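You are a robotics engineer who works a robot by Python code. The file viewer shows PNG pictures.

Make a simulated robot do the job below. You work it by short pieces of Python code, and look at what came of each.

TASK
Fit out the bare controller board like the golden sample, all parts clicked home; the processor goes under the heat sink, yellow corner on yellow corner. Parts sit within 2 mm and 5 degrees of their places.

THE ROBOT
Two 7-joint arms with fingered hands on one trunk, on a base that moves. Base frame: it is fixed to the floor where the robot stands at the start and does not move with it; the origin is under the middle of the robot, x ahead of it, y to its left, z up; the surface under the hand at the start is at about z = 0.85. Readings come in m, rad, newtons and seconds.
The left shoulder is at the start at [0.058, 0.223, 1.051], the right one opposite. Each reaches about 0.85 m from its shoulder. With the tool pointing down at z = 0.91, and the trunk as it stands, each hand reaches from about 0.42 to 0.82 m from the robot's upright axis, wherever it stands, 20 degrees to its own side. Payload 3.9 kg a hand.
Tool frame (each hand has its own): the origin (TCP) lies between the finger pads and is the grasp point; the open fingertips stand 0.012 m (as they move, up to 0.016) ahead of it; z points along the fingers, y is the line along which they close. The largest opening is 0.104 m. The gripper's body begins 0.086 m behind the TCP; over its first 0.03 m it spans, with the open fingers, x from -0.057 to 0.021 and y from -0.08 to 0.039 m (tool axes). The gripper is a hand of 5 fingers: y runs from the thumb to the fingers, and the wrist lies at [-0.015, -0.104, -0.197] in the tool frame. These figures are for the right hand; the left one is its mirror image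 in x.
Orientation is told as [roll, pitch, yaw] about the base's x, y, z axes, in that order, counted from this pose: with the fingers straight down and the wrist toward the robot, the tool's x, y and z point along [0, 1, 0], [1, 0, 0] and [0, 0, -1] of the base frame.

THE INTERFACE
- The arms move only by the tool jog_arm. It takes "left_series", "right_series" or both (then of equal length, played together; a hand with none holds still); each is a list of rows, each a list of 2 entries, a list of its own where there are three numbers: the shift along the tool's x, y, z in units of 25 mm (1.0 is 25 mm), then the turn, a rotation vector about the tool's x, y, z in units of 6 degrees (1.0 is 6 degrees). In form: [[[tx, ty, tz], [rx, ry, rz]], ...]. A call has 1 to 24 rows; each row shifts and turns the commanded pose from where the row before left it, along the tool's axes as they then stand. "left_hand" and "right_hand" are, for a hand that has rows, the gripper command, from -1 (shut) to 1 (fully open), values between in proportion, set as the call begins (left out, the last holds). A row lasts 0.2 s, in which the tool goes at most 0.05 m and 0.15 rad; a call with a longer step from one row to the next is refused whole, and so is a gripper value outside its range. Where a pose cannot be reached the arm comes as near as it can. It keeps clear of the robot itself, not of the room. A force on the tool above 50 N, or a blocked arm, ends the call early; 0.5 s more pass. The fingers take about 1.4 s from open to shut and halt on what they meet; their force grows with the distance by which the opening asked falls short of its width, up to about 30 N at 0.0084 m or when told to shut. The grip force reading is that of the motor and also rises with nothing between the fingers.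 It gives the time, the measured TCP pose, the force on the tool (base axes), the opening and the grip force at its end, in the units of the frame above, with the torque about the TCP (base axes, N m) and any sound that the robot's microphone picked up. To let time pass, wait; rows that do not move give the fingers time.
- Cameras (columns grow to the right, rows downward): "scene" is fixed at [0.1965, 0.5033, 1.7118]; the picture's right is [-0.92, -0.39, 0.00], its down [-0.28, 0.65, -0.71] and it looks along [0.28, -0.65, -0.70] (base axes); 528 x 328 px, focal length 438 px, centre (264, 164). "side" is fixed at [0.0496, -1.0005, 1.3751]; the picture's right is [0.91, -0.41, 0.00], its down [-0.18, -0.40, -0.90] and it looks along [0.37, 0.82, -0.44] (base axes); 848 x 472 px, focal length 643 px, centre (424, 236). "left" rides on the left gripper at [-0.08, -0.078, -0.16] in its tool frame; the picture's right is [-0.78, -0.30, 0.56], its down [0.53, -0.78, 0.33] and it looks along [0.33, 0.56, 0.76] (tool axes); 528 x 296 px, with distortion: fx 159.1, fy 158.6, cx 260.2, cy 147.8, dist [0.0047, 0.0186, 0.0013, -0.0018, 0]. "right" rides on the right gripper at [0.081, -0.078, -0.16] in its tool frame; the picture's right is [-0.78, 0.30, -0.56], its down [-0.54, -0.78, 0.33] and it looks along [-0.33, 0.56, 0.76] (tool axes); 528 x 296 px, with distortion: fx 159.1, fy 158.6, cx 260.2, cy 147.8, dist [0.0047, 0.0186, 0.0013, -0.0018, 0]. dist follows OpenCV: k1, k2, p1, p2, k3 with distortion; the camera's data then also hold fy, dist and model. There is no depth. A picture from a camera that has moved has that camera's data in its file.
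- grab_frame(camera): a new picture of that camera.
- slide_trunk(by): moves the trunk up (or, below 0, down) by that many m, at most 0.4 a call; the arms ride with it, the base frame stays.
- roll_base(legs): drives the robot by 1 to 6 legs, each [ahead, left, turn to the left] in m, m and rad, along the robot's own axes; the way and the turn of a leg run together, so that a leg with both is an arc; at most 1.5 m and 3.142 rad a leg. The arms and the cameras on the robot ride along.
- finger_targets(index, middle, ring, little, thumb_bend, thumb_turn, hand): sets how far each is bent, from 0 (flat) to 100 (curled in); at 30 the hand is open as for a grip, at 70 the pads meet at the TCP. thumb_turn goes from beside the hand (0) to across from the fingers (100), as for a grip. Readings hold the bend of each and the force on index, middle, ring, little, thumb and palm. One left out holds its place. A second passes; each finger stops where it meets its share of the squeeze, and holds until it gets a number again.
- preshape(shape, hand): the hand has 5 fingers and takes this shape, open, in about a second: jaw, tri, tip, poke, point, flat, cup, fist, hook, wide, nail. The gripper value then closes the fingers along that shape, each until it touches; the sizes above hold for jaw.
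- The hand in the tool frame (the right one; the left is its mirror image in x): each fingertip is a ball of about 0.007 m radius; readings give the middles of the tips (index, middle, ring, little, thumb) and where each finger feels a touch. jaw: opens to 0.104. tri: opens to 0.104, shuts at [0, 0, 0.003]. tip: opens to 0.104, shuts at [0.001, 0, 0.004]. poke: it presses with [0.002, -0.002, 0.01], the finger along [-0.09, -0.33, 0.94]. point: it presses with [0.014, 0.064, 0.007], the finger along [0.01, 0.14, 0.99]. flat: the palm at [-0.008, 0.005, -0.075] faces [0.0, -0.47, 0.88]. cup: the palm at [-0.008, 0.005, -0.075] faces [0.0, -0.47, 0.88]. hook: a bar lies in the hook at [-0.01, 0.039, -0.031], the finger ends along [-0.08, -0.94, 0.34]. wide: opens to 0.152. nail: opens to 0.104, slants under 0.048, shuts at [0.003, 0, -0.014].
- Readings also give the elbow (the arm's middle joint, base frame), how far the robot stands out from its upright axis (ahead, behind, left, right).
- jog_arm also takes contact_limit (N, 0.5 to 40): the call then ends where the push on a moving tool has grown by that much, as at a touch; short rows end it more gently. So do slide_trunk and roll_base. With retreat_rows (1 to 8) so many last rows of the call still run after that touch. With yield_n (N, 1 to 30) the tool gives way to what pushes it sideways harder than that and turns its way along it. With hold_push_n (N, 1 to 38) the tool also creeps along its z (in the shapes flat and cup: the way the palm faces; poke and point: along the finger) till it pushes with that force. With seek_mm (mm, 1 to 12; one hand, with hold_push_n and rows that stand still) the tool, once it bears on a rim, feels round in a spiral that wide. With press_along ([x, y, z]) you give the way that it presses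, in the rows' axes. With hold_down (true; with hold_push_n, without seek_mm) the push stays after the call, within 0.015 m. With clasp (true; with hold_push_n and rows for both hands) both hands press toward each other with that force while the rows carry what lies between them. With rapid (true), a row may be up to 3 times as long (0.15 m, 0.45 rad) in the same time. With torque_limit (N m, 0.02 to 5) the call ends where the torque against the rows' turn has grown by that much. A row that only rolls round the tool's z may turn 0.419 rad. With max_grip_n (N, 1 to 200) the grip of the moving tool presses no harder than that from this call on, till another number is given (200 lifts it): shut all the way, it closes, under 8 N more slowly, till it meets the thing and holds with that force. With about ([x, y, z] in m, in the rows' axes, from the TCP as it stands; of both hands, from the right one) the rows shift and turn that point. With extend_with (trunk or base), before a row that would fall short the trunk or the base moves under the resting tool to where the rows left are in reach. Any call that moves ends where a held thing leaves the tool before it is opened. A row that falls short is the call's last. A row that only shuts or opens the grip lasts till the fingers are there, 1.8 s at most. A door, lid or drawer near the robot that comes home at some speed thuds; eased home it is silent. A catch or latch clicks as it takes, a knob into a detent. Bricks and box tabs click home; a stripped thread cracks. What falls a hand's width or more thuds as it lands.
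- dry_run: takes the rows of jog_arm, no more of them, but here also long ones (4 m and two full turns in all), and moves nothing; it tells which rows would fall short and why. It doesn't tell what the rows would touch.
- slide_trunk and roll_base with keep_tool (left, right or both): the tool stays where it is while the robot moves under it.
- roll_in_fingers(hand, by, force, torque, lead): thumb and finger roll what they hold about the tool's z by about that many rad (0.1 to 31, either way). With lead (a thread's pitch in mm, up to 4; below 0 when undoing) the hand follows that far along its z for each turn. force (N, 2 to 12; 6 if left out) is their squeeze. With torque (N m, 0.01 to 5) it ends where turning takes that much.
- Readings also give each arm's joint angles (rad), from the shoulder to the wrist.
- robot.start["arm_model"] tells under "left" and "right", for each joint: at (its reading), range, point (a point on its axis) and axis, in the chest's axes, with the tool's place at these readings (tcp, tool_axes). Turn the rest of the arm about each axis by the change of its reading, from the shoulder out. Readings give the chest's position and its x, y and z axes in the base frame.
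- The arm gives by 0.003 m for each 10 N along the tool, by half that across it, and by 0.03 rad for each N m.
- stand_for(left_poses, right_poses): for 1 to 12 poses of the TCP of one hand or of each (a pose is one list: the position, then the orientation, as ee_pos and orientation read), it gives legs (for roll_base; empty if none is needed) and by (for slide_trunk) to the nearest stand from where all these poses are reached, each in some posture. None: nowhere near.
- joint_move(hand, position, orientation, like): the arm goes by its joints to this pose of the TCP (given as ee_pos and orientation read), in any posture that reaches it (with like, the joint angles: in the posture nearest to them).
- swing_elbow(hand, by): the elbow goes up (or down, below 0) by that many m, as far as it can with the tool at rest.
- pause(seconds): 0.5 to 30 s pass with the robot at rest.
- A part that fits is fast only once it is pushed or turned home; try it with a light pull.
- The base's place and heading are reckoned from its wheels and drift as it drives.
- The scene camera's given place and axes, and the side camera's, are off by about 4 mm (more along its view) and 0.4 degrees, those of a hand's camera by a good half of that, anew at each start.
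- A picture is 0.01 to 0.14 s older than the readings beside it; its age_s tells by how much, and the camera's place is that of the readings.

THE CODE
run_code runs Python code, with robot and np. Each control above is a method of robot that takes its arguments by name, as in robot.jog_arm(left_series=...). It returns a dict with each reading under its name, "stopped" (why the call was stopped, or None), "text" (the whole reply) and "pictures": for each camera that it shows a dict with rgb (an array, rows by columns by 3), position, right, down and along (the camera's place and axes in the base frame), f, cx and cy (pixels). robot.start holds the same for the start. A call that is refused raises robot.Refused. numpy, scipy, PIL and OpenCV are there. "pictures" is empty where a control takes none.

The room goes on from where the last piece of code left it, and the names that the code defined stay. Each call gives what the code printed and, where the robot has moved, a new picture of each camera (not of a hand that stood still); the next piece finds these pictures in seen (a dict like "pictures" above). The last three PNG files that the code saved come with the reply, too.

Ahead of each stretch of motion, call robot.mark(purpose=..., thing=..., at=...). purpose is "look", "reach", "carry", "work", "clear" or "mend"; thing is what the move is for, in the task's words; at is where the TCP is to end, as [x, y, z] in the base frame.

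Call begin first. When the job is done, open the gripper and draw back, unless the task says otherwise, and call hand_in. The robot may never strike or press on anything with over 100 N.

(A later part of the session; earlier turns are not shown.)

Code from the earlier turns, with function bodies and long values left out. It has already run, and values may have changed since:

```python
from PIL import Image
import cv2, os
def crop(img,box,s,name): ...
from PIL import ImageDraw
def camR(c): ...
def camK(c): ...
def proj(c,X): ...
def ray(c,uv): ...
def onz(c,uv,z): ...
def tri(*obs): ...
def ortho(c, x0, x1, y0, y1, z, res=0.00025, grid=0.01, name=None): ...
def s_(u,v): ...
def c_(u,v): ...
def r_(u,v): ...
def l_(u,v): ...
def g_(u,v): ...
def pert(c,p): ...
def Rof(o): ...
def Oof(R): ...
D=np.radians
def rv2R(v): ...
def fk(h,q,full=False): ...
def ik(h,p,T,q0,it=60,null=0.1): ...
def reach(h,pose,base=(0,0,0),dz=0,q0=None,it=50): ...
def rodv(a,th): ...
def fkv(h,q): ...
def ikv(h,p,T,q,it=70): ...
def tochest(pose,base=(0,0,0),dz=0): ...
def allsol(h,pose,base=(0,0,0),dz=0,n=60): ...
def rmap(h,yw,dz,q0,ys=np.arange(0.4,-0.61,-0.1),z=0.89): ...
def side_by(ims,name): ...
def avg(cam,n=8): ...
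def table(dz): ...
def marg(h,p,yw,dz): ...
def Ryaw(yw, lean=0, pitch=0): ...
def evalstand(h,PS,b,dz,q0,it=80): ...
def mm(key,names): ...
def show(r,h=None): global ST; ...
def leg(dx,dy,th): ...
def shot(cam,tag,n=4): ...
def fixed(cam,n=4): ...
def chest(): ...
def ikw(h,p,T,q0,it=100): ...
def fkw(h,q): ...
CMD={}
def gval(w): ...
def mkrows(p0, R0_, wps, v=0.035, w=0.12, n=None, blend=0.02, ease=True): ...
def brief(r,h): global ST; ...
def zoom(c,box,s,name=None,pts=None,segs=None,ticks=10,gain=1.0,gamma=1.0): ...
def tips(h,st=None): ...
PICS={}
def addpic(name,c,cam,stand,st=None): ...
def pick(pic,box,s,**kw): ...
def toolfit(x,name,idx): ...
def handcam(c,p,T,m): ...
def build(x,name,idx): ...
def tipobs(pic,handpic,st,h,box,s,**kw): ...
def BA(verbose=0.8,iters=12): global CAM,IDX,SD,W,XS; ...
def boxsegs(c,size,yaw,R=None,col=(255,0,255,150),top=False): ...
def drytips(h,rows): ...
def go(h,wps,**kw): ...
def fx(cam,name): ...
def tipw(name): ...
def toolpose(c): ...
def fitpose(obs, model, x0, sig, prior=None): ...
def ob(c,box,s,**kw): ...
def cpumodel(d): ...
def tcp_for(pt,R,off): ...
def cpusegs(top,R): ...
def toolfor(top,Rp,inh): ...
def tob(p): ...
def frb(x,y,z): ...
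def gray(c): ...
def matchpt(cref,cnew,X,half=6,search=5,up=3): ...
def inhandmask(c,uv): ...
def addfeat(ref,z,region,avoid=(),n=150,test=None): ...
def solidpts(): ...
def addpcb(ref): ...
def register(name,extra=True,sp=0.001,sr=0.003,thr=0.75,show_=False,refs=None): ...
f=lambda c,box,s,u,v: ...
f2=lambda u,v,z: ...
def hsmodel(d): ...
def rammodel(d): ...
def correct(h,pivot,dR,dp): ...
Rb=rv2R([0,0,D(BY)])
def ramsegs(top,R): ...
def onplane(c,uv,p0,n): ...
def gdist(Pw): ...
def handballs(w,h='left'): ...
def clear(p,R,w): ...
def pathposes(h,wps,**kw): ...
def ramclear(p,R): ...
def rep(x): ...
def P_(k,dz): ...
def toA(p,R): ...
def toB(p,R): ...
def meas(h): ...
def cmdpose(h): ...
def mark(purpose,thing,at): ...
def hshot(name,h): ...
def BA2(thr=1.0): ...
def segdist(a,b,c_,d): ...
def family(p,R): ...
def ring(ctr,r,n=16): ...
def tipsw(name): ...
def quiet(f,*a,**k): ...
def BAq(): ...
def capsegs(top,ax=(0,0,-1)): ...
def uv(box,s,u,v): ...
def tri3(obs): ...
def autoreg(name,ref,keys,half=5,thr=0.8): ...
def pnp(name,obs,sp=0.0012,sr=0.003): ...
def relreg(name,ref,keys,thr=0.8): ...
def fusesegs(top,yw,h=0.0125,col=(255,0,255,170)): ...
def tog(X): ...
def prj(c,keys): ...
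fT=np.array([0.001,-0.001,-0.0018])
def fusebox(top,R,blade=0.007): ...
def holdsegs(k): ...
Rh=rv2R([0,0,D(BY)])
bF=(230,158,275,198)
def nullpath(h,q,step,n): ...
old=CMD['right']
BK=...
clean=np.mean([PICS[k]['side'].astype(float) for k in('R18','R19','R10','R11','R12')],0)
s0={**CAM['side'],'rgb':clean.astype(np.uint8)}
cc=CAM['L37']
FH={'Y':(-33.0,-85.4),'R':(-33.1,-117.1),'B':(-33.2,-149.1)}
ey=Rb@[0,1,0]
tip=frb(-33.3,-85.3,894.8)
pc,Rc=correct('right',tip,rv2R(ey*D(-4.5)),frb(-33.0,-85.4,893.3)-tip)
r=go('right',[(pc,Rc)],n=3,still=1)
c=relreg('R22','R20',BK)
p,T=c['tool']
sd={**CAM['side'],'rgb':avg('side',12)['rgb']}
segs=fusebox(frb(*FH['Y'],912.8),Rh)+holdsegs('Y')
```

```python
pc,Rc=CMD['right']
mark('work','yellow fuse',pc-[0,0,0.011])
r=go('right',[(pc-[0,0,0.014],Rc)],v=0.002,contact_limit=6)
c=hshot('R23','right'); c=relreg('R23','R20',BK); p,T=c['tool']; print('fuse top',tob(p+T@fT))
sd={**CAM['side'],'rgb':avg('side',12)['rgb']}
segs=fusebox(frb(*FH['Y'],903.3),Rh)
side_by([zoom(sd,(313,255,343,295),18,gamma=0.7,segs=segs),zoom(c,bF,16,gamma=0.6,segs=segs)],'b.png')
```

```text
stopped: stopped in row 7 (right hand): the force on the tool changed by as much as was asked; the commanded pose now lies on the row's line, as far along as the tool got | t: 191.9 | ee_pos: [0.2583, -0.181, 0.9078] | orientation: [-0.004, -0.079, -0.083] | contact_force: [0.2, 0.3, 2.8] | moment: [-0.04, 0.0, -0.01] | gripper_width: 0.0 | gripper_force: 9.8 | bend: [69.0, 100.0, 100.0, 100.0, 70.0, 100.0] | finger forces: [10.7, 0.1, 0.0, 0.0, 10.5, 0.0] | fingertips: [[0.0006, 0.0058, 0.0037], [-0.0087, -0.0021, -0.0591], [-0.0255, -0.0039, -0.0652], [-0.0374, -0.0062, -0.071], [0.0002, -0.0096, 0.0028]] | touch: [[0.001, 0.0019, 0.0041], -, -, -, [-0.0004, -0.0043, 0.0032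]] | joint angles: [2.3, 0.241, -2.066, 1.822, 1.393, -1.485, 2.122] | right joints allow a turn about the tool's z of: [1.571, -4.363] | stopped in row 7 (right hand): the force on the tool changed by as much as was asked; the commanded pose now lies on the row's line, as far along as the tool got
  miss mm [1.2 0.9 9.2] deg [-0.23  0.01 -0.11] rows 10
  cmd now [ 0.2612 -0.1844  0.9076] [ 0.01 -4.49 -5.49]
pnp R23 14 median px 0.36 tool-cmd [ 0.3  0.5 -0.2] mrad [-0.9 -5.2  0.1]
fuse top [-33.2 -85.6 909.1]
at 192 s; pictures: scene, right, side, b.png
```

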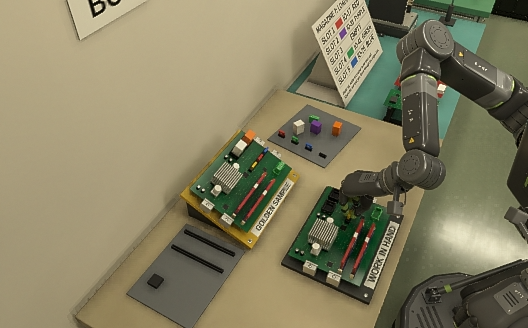

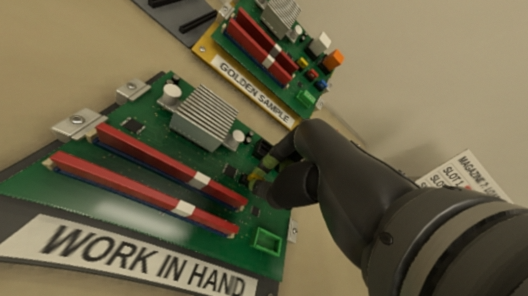

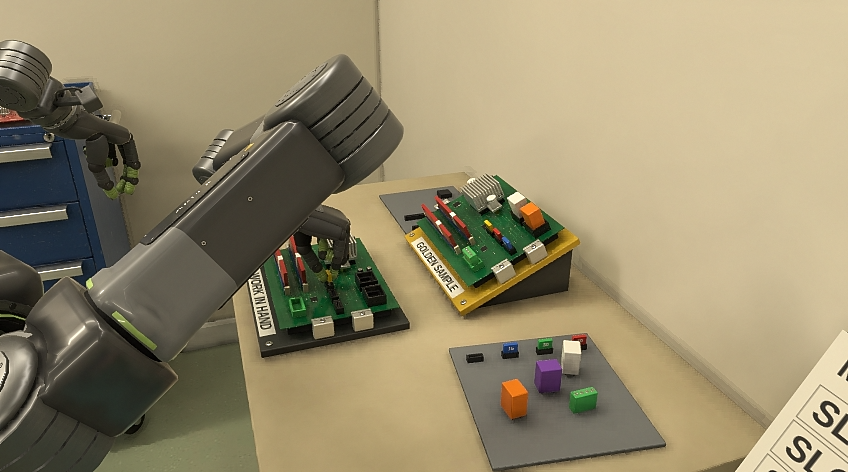

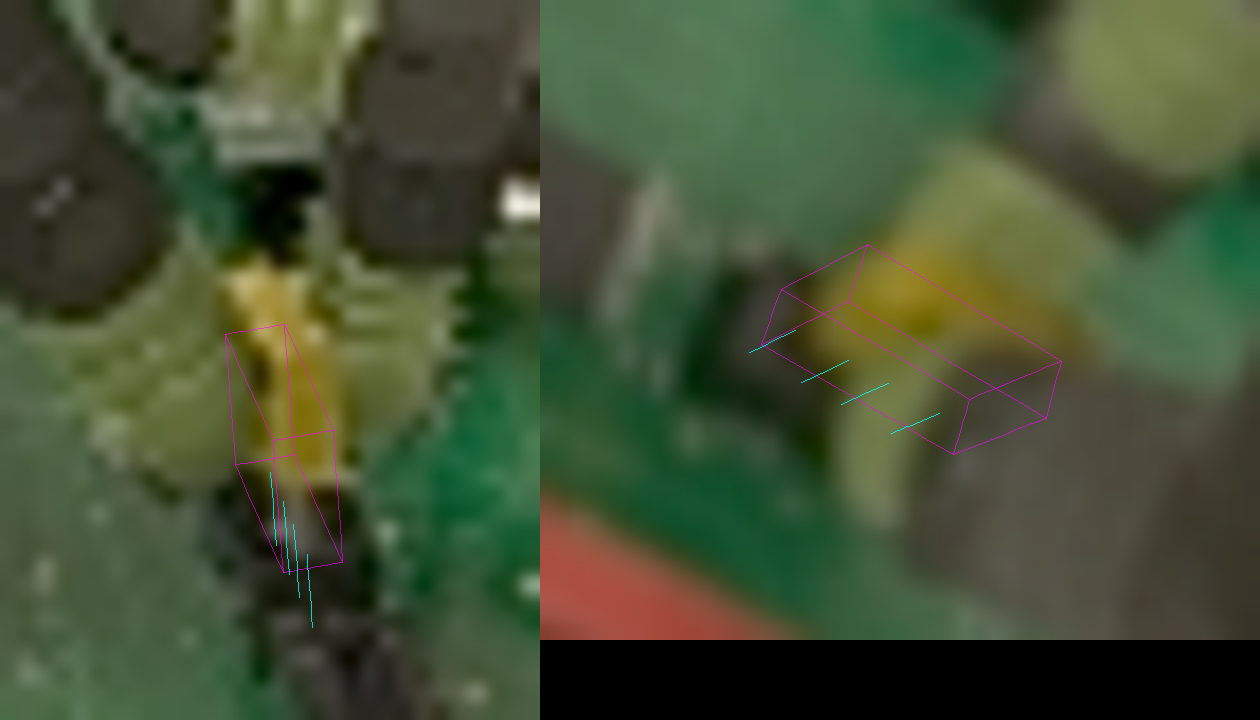

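```python
sd={**CAM['side'],'rgb':avg('side',24)['rgb']}; c={**c,'rgb':avg('right',24)['rgb']}; sc={**CAM['scene'],'rgb':avg('scene',24)['rgb']}
segs=fusebox(frb(*FH['Y'],909.3),Rh)+holdsegs('Y')
bS=(318,264,340,294); bH=(236,164,270,192); bC=(339,206,357,226)
side_by([zoom(sd,bS,30,gamma=0.6,segs=segs),zoom(sd,bS,30,gamma=0.6)],'b.png')
side_by([zoom(c,bH,20,gamma=0.55,segs=segs),zoom(c,bH,20,gamma=0.55)],'a.png')
side_by([zoom(sc,bC,34,gamma=0.6,segs=segs),zoom(sc,bC,34,gamma=0.6)],'c.png')
```

```text
at 192 s; pictures: b.png, a.png, c.png
```

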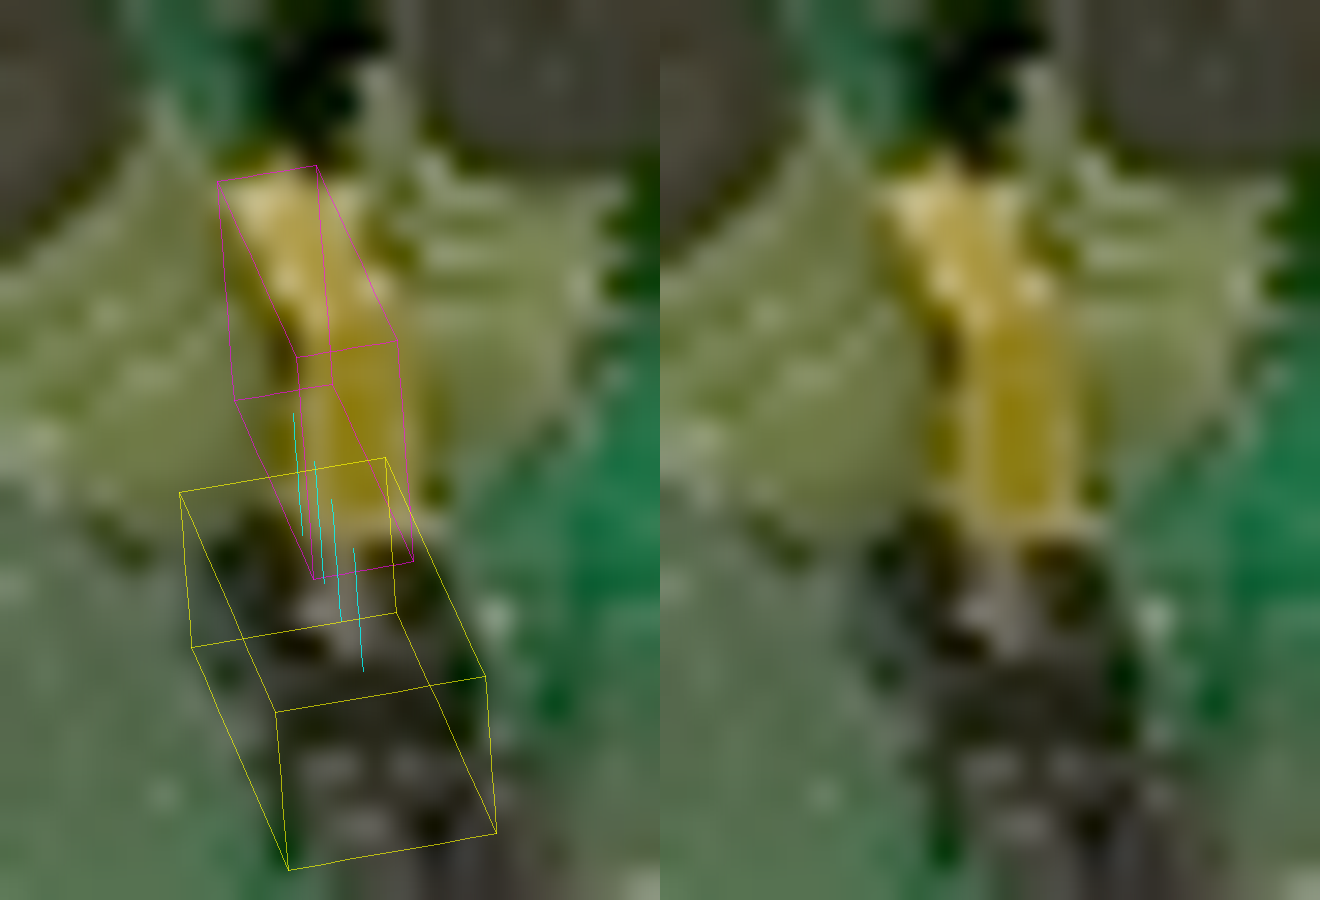

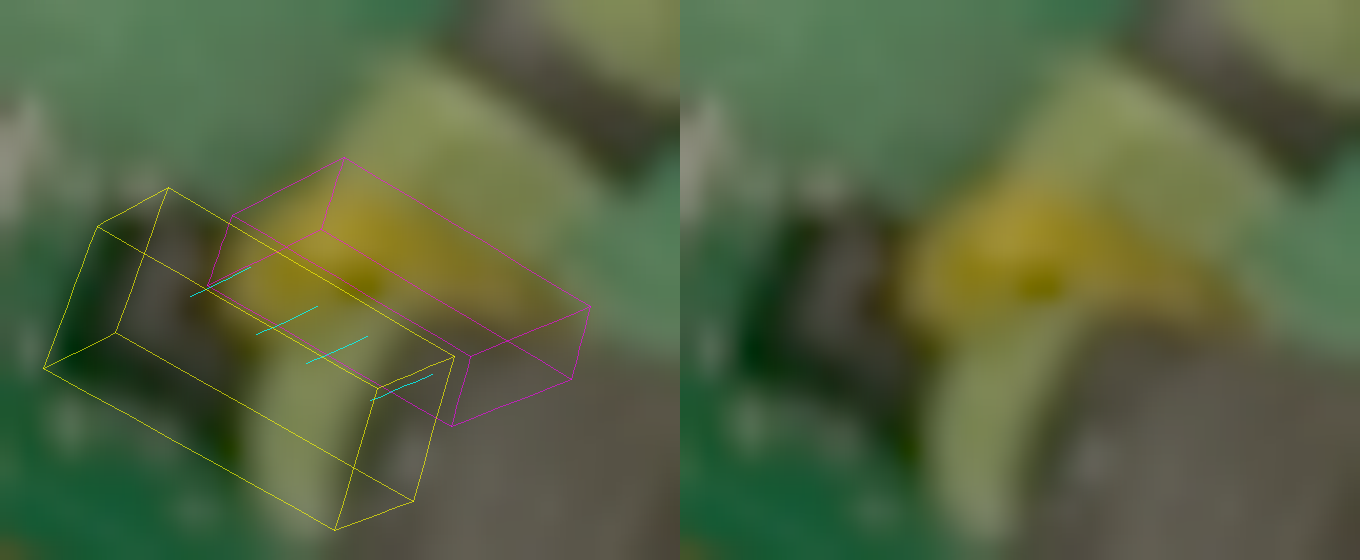

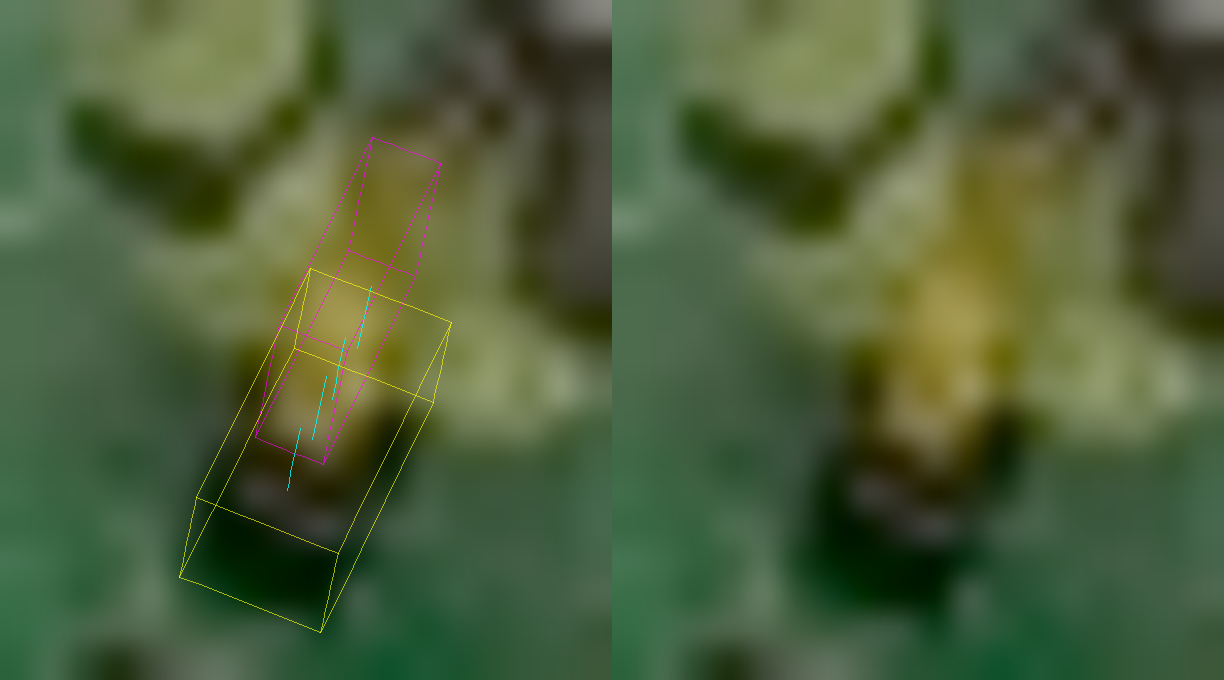

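```python
ex=Rb@[1,0,0]
piv=frb(-33.0,-85.6,904)
pc,Rc=correct('right',piv,rv2R(ex*D(5)),Rb@[0,0.0004,0.0015]); print(np.round((pc-CMD['right'][0])*1000,1),np.degrees(Oof(Rc)))
mark('mend','yellow fuse',pc)
r=go('right',[(pc,Rc)],n=3,still=1,grip=-1,max_grip_n=15)
c=hshot('R24','right'); c=relreg('R24','R20',BK); p,T=c['tool']; ft=p+T@fT; print('fuse top',tob(ft))
sd={**CAM['side'],'rgb':avg('side',16)['rgb']}; c={**c,'rgb':avg('right',16)['rgb']}
segs=fusebox(frb(*FH['Y'],ft[2]*1000),Rh)+holdsegs('Y')
side_by([zoom(sd,bS,30,gamma=0.6,segs=segs),zoom(sd,bS,30,gamma=0.6)],'b.png')
side_by([zoom(c,bH,20,gamma=0.55,segs=segs),zoom(c,bH,20,gamma=0.55)],'a.png')
```

```text
[0.  0.1 1.4] [ 5.0208 -4.4716 -5.8803]
stopped: None | t: 193.0 | ee_pos: [0.2575, -0.1828, 0.9102] | orientation: [0.085, -0.075, -0.089] | contact_force: [-1.0, -1.1, -0.5] | moment: [-0.03, 0.0, -0.02] | gripper_width: 0.0 | gripper_force: 15.5 | bend: [68.0, 100.0, 100.0, 100.0, 70.0, 100.0] | finger forces: [13.9, 0.1, 0.1, 0.0, 13.5, 0.1] | fingertips: [[0.0006, 0.0058, 0.0037], [-0.0087, -0.0021, -0.0591], [-0.0255, -0.0039, -0.0652], [-0.0374, -0.0062, -0.071], [0.0002, -0.0079, 0.0037]] | touch: [[0.0013, 0.0016, 0.0034], -, -, -, [-0.0006, -0.0027, 0.0035]] | joint angles: [2.302, 0.29, -2.061, 1.885, 1.339, -1.447, 2.201] | right joints allow a turn about the tool's z of: [1.571, -1.396]
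  miss mm [ 0.2 -1.   1.3] deg [-0.13  0.19 -0.04] rows 4
pnp R24 13 median px 0.28 tool-cmd [ 0.3 -0.6  0.5] mrad [ 1.  -1.4  0.3]
fuse top [-33.  -86.7 911.2]
at 193 s; pictures: scene, right, side, b.png, a.png
```

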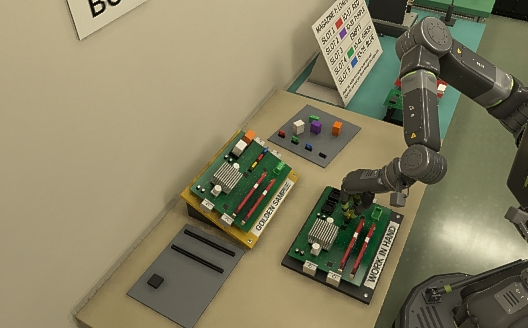

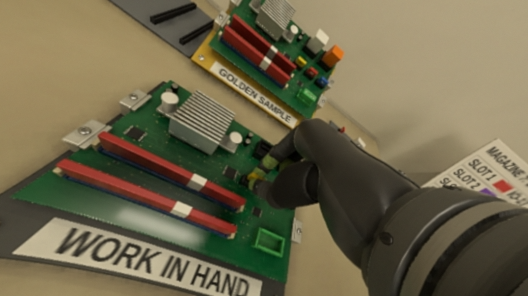

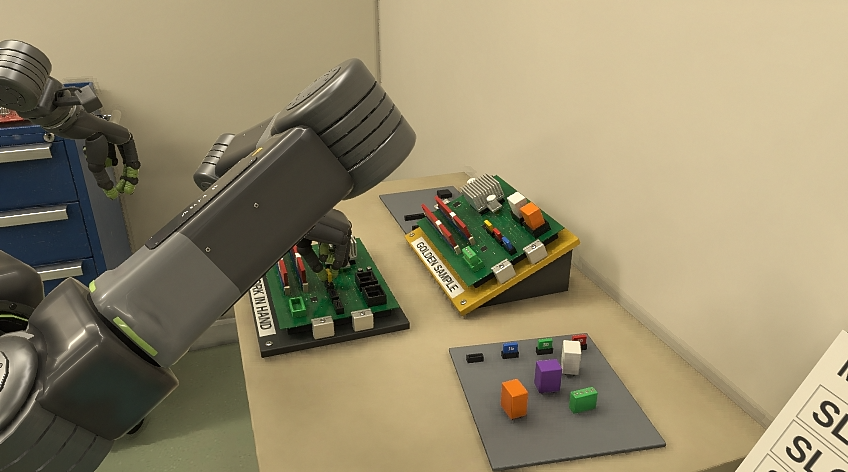

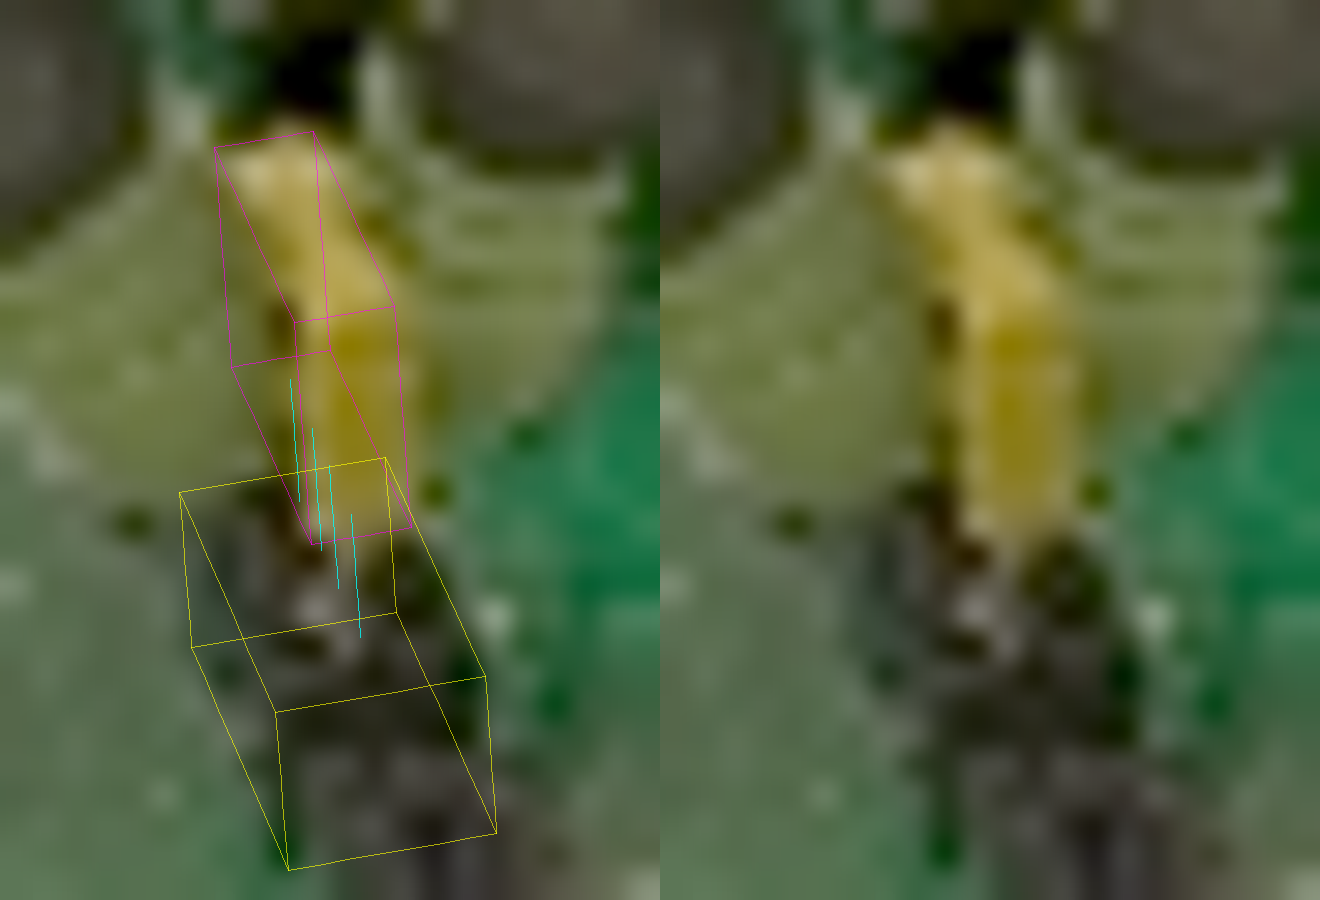

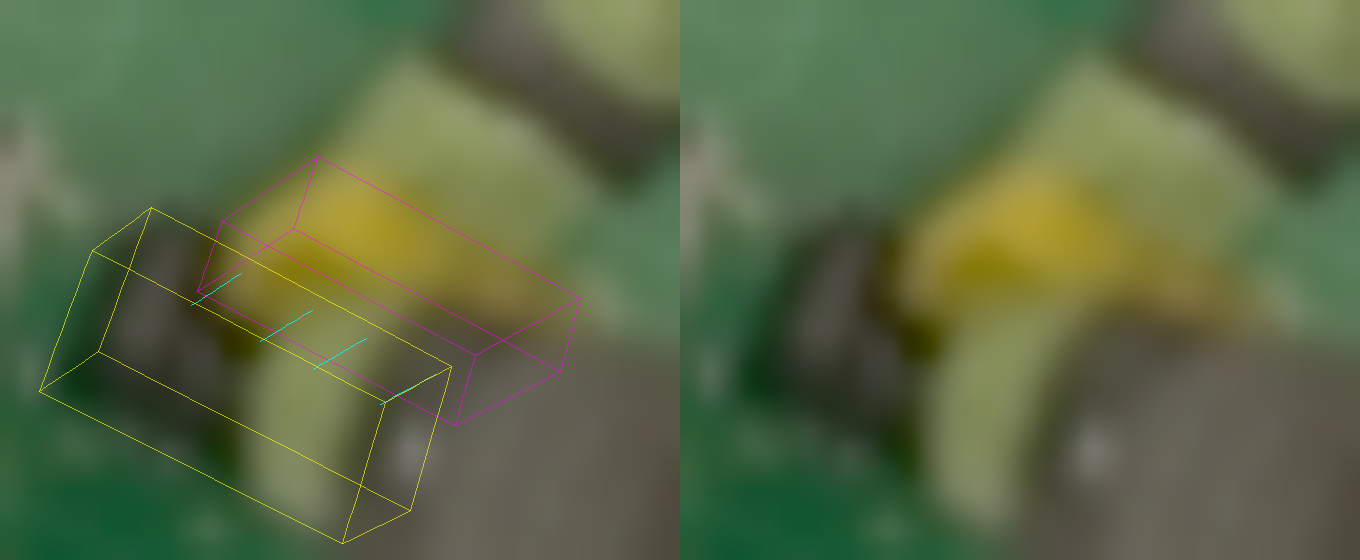

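```python
pc,Rc=CMD['right']; pc=pc+Rb@[-0.0003,0.0009,0]
mark('work','yellow fuse',pc-[0,0,0.008])
r=go('right',[(pc,Rc),(pc-[0,0,0.012],Rc)],v=0.0018,blend=0.0003,contact_limit=8)
c=hshot('R25','right'); c=relreg('R25','R20',BK); p,T=c['tool']; ft=p+T@fT; print('fuse top',tob(ft))
sd={**CAM['side'],'rgb':avg('side',12)['rgb']}
segs=fusebox(frb(*FH['Y'],903.3),Rh)
side_by([zoom(sd,bS,22,gamma=0.6,segs=segs),zoom(c,bH,20,gamma=0.55,segs=segs)],'b.png')
```

```text
stopped: stopped in row 7 (right hand): the force on the tool changed by as much as was asked; the commanded pose now lies on the row's line, as far along as the tool got | t: 194.9 | ee_pos: [0.2571, -0.1795, 0.9084] | orientation: [0.086, -0.081, -0.091] | contact_force: [1.1, -1.1, 2.6] | moment: [0.03, 0.01, -0.04] | gripper_width: 0.0 | gripper_force: 15.1 | bend: [68.0, 100.0, 100.0, 100.0, 70.0, 100.0] | finger forces: [14.8, 0.1, 0.1, 0.0, 14.0, 0.0] | fingertips: [[0.0011, 0.0066, 0.0048], [-0.0087, -0.0021, -0.0591], [-0.0255, -0.0039, -0.0652], [-0.0374, -0.0062, -0.071], [0.0002, -0.0079, 0.0037]] | touch: [[0.0007, 0.0022, 0.004], -, -, -, [-0.0003, -0.0038, 0.0031]] | joint angles: [2.295, 0.288, -2.061, 1.885, 1.328, -1.449, 2.206] | right joints allow a turn about the tool's z of: [1.571, -1.396] | stopped in row 7 (right hand): the force on the tool changed by as much as was asked; the commanded pose now lies on the row's line, as far along as the tool got
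  miss mm [ 0.   1.3 11.5] deg [-0.11 -0.16 -0.15] rows 10
  cmd now [ 0.2608 -0.1834  0.9065] [ 5.02 -4.48 -5.88]
pnp R25 12 median px 0.32 tool-cmd [ 0.2 -1.   1.6] mrad [0.5 0.2 2.5]
fuse top [-33.5 -86.2 909.9]
at 195 s; pictures: scene, side, b.png
```

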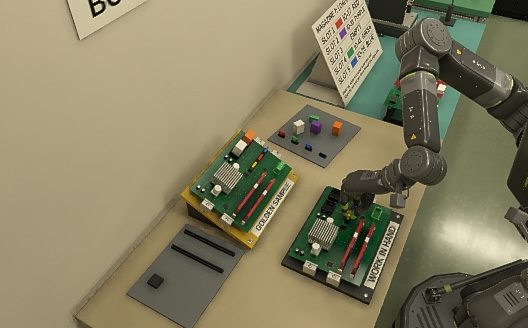

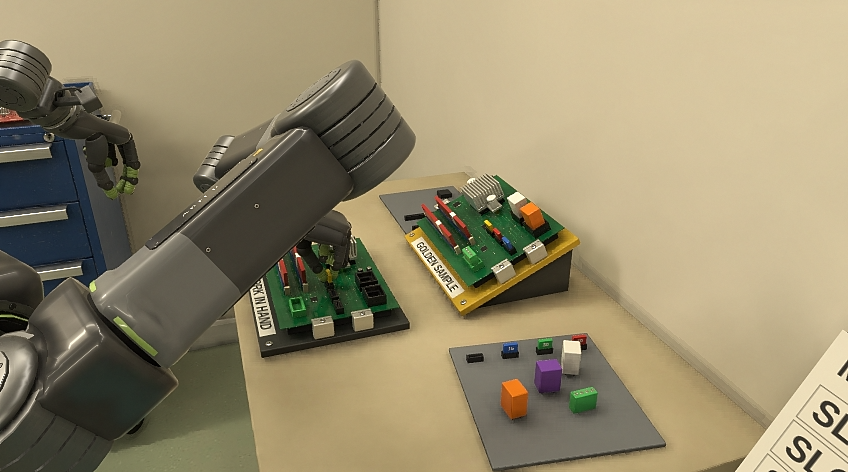

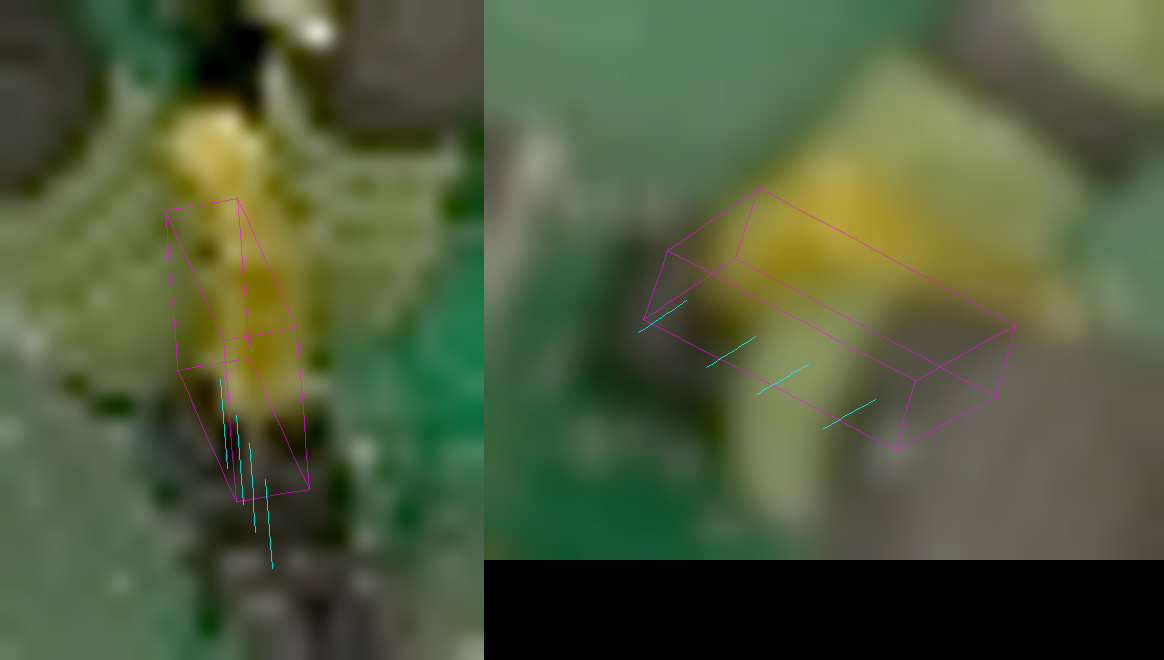

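```python
sd={**CAM['side'],'rgb':avg('side',30)['rgb']}
bS2=(321,268,339,292)
segs=[(frb(FH['Y'][0],FH['Y'][1]-8.5,891),frb(FH['Y'][0],FH['Y'][1]+8.5,891),(255,0,255,150))]+[s for s in holdsegs('Y') if min(s[0][2],s[1][2])>0.89]
side_by([zoom(sd,bS2,26,gamma=0.55,segs=segs),zoom({**sd,'rgb':PICS['R24']['side']},bS2,26,gamma=0.55,segs=segs),zoom(s0,bS2,26,gamma=0.55,segs=segs)],'a.png')
sc={**CAM['scene'],'rgb':avg('scene',24)['rgb']}
segs=fusebox(frb(*FH['Y'],910),Rh)+holdsegs('Y')
side_by([zoom(sc,bC,34,gamma=0.6,segs=segs),zoom(sc,bC,34,gamma=0.6)],'c.png')
for nm in ['L16','L26','L33','L30','L24','L20']:
    cc=CAM[nm]; u=proj(cc,frb(-33,-85.4,891)); print(nm,np.round(u),np.round(np.linalg.norm(cc['position']-frb(-33,-85.4,891)),3),np.round(tob(cc['position'])))
```

```text
L16 [348. 171.] 0.18 [ -68.  -60. 1066.]
L26 [304. 119.] 0.242 [-174.  -91. 1088.]
L33 [317. 134.] 0.232 [-152.  -88. 1090.]
L30 [170. 451.] 0.426 [ 312.   75. 1083.]
L24 [351. -40.] 0.426 [ 161.  247. 1074.]
L20 [ 60815. -23366.] 0.389 [ 106.  223. 1084.]
at 195 s; pictures: a.png, c.png
```

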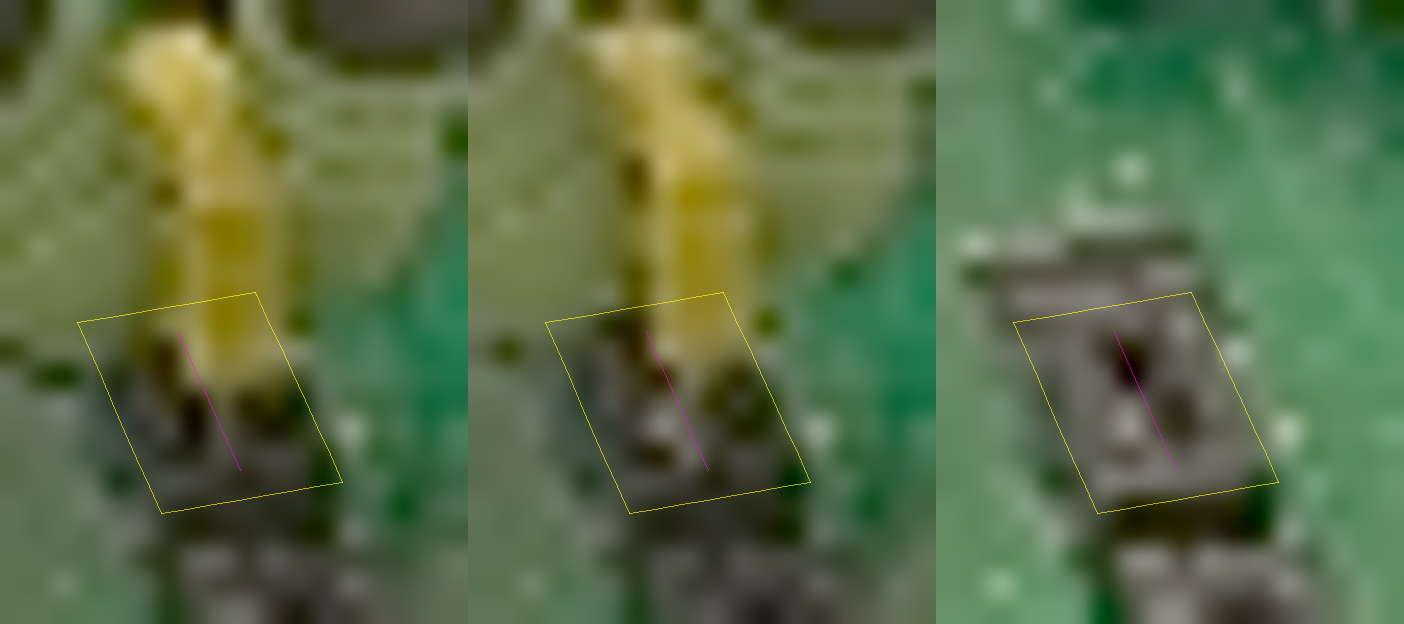

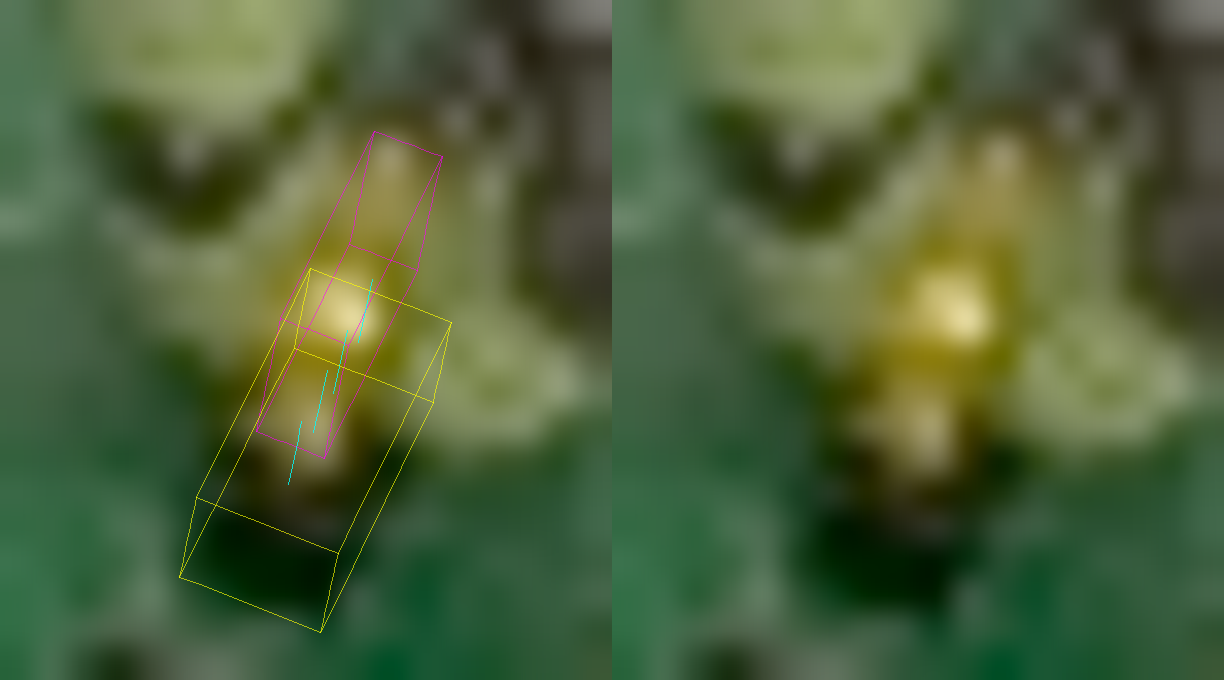

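```python
def orthoview(cc,z,x0,x1,y0,y1,ppm=14,gamma=0.5):
    xs=np.arange(x1,x0,-1/ppm); ys=np.arange(y1,y0,-1/ppm); Xg,Yg=np.meshgrid(xs,ys,indexing='ij')
    P=frb(0,0,z)+(Xg[...,None]*Rb[:,0]+Yg[...,None]*Rb[:,1])/1000
    m=proj(cc,P).astype(np.float32)-0.5; im=cv2.remap(cc['rgb'],m[...,0],m[...,1],cv2.INTER_LANCZOS4)
    im=Image.fromarray(np.clip(255*(im/255.)**gamma*1.2,0,255).astype(np.uint8)); d=ImageDraw.Draw(im,'RGBA')
    for x in range(int(np.ceil(x0/5))*5,int(x1)+1,5): d.line([(0,(x1-x)*ppm),(12,(x1-x)*ppm)],fill=(255,255,0,255)); d.text((14,(x1-x)*ppm-5),str(x),fill=(255,255,0,255))
    for y in range(int(np.ceil(y0/5))*5,int(y1)+1,5): d.line([((y1-y)*ppm,0),((y1-y)*ppm,12)],fill=(255,255,0,255)); d.text(((y1-y)*ppm-8,14),str(y),fill=(255,255,0,255))
    return im
ims=[orthoview(cc,891,-43,-23,-166,-68,14) for cc in (CAM['L16'],CAM['L26'],CAM['R7'],CAM['R13'])]
o=Image.new('RGB',(ims[0].width,sum(i.height for i in ims)))
for i,im in enumerate(ims): o.paste(im,(0,i*im.height))
o.save('a.png')
```

```text
at 195 s; pictures: a.png
```

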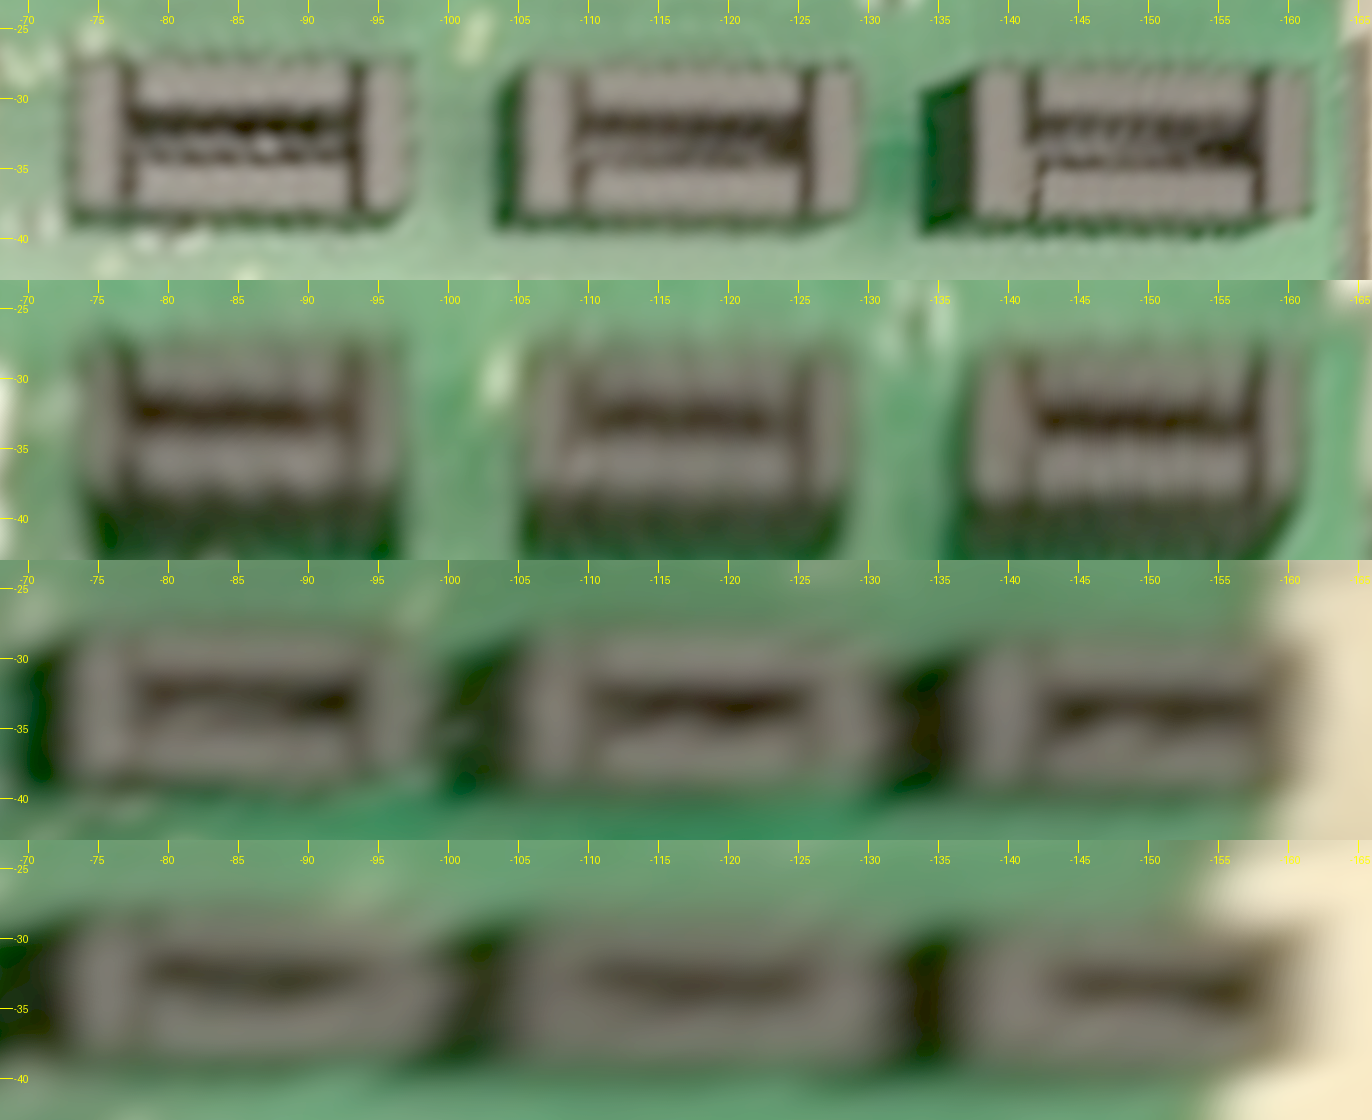

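```python
FH={'Y':(-32.8,-85.4),'R':(-33.0,-117.5),'B':(-33.2,-149.7)}
pc,Rc=correct('right',frb(-34,-85.4,891),rv2R([0,0,D(-2)]),Rb@[0.0018,0,-0.0003])
r=go('right',[(pc,Rc)],n=4,still=2,ease=False)
c=hshot('R26','right'); c=relreg('R26','R20',BK); p,T=c['tool']; ft=p+T@fT; print('fuse top',tob(ft))
sd={**CAM['side'],'rgb':avg('side',16)['rgb']}; sc={**CAM['scene'],'rgb':avg('scene',16)['rgb']}
segs=fusebox(frb(*FH['Y'],ft[2]*1000),Rh)
side_by([zoom(sd,bS2,26,gamma=0.55,segs=segs),zoom(sd,bS2,26,gamma=0.55),zoom(sc,bC,28,gamma=0.6,segs=segs)],'a.png')
zoom(c,bH,20,'b.png',gamma=0.55,segs=segs+holdsegs('Y'))
```

```text
stopped: None | t: 196.2 | ee_pos: [0.2586, -0.182, 0.9081] | orientation: [0.083, -0.077, -0.119] | contact_force: [-0.7, -0.2, 1.4] | mean force: [-0.67, -0.58, 2.25] | moment: [-0.01, 0.01, -0.01] | gripper_width: 0.0 | gripper_force: 14.9 | bend: [68.0, 100.0, 100.0, 100.0, 70.0, 100.0] | finger forces: [13.9, 0.0, 0.0, 0.1, 15.2, 0.0] | fingertips: [[0.0011, 0.0066, 0.0048], [-0.0087, -0.0021, -0.0591], [-0.0255, -0.0039, -0.0652], [-0.0374, -0.0062, -0.071], [0.0002, -0.0079, 0.0037]] | touch: [[0.0014, 0.0017, 0.0039], -, -, -, [0.0004, -0.003, 0.0039]] | joint angles: [2.292, 0.279, -2.058, 1.869, 1.344, -1.466, 2.22] | right joints allow a turn about the tool's z of: [1.571, -1.396]
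  miss mm [-0.1 -1.   1.9] deg [-0.25  0.1   0.23] rows 6
pnp R26 13 median px 0.37 tool-cmd [-0.4 -1.4  1.9] mrad [ 1.9 -1.2  4.4]
fuse top [-32.4 -86.7 909.9]
at 196 s; pictures: scene, side, a.png, b.png
```

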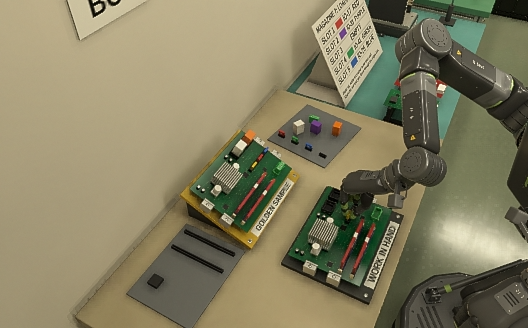

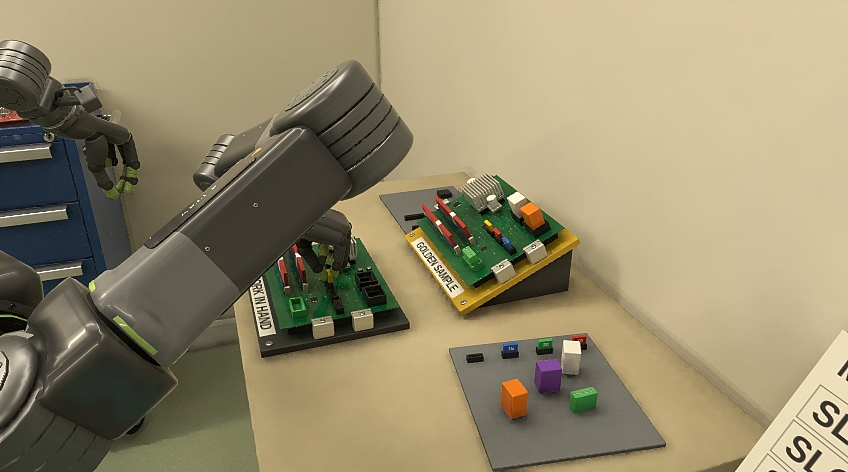

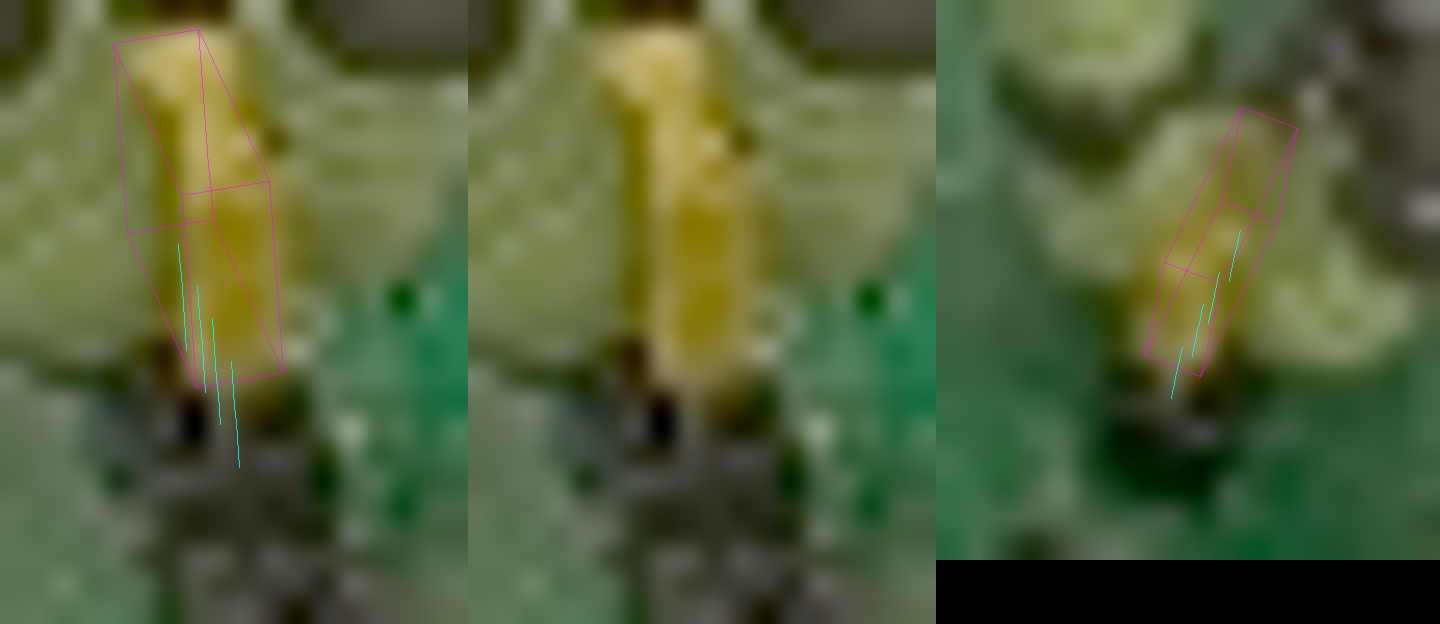

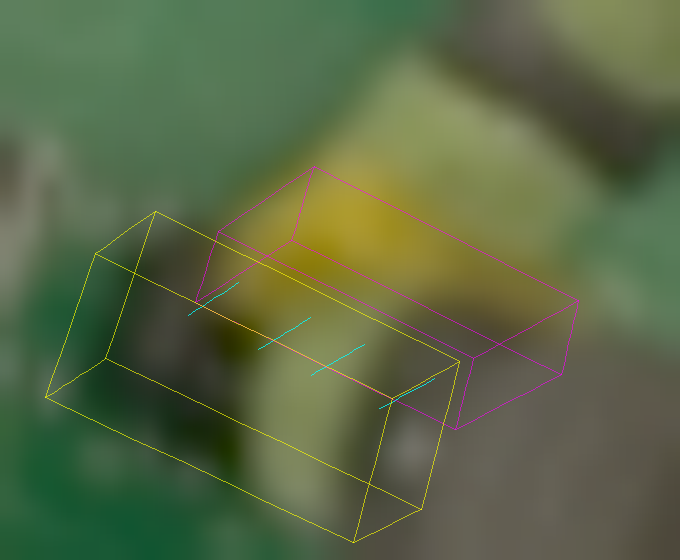

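```python
pc,Rc=CMD['right']
r=go('right',[(pc+Rb@[0,0.0018,-0.0003],Rc)],n=4,still=2,ease=False)
c=hshot('R27','right'); c=relreg('R27','R20',BK); p,T=c['tool']; ft=p+T@fT; print('fuse top',tob(ft))
sd={**CAM['side'],'rgb':avg('side',16)['rgb']}; sc={**CAM['scene'],'rgb':avg('scene',16)['rgb']}
segs=fusebox(frb(*FH['Y'],ft[2]*1000),Rh)
side_by([zoom(sd,bS2,26,gamma=0.55,segs=segs),zoom(sd,bS2,26,gamma=0.55),zoom(sc,bC,28,gamma=0.6,segs=segs)],'a.png')
zoom(c,bH,20,'b.png',gamma=0.55,segs=segs+holdsegs('Y'))
```

```text
stopped: None | t: 197.5 | ee_pos: [0.2598, -0.1797, 0.9064] | orientation: [0.082, -0.078, -0.124] | contact_force: [-1.7, -3.5, 3.6] | mean force: [-2.66, -2.75, 3.26] | moment: [0.0, 0.06, -0.06] | gripper_width: 0.0 | gripper_force: 14.7 | bend: [68.0, 100.0, 100.0, 100.0, 70.0, 100.0] | finger forces: [13.6, 0.1, 0.0, 0.1, 16.1, 0.0] | fingertips: [[0.0024, 0.0057, 0.0051], [-0.0087, -0.0021, -0.0591], [-0.0255, -0.0039, -0.0652], [-0.0374, -0.0062, -0.071], [0.0002, -0.0079, 0.0037]] | touch: [[0.0021, 0.0027, 0.0039], -, -, -, [-0.0001, -0.0026, 0.0046]] | joint angles: [2.288, 0.274, -2.058, 1.859, 1.346, -1.468, 2.217] | right joints allow a turn about the tool's z of: [1.571, -1.396]
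  miss mm [ 1.  -0.5  0.4] deg [-0.31  0.06 -0.06] rows 6
pnp R27 13 median px 0.38 tool-cmd [ 0.  -1.9  2.2] mrad [ 0.7 -0.9  3.1]
fuse top [-31.8 -85.4 910. ]
at 198 s; pictures: scene, side, a.png, b.png
```

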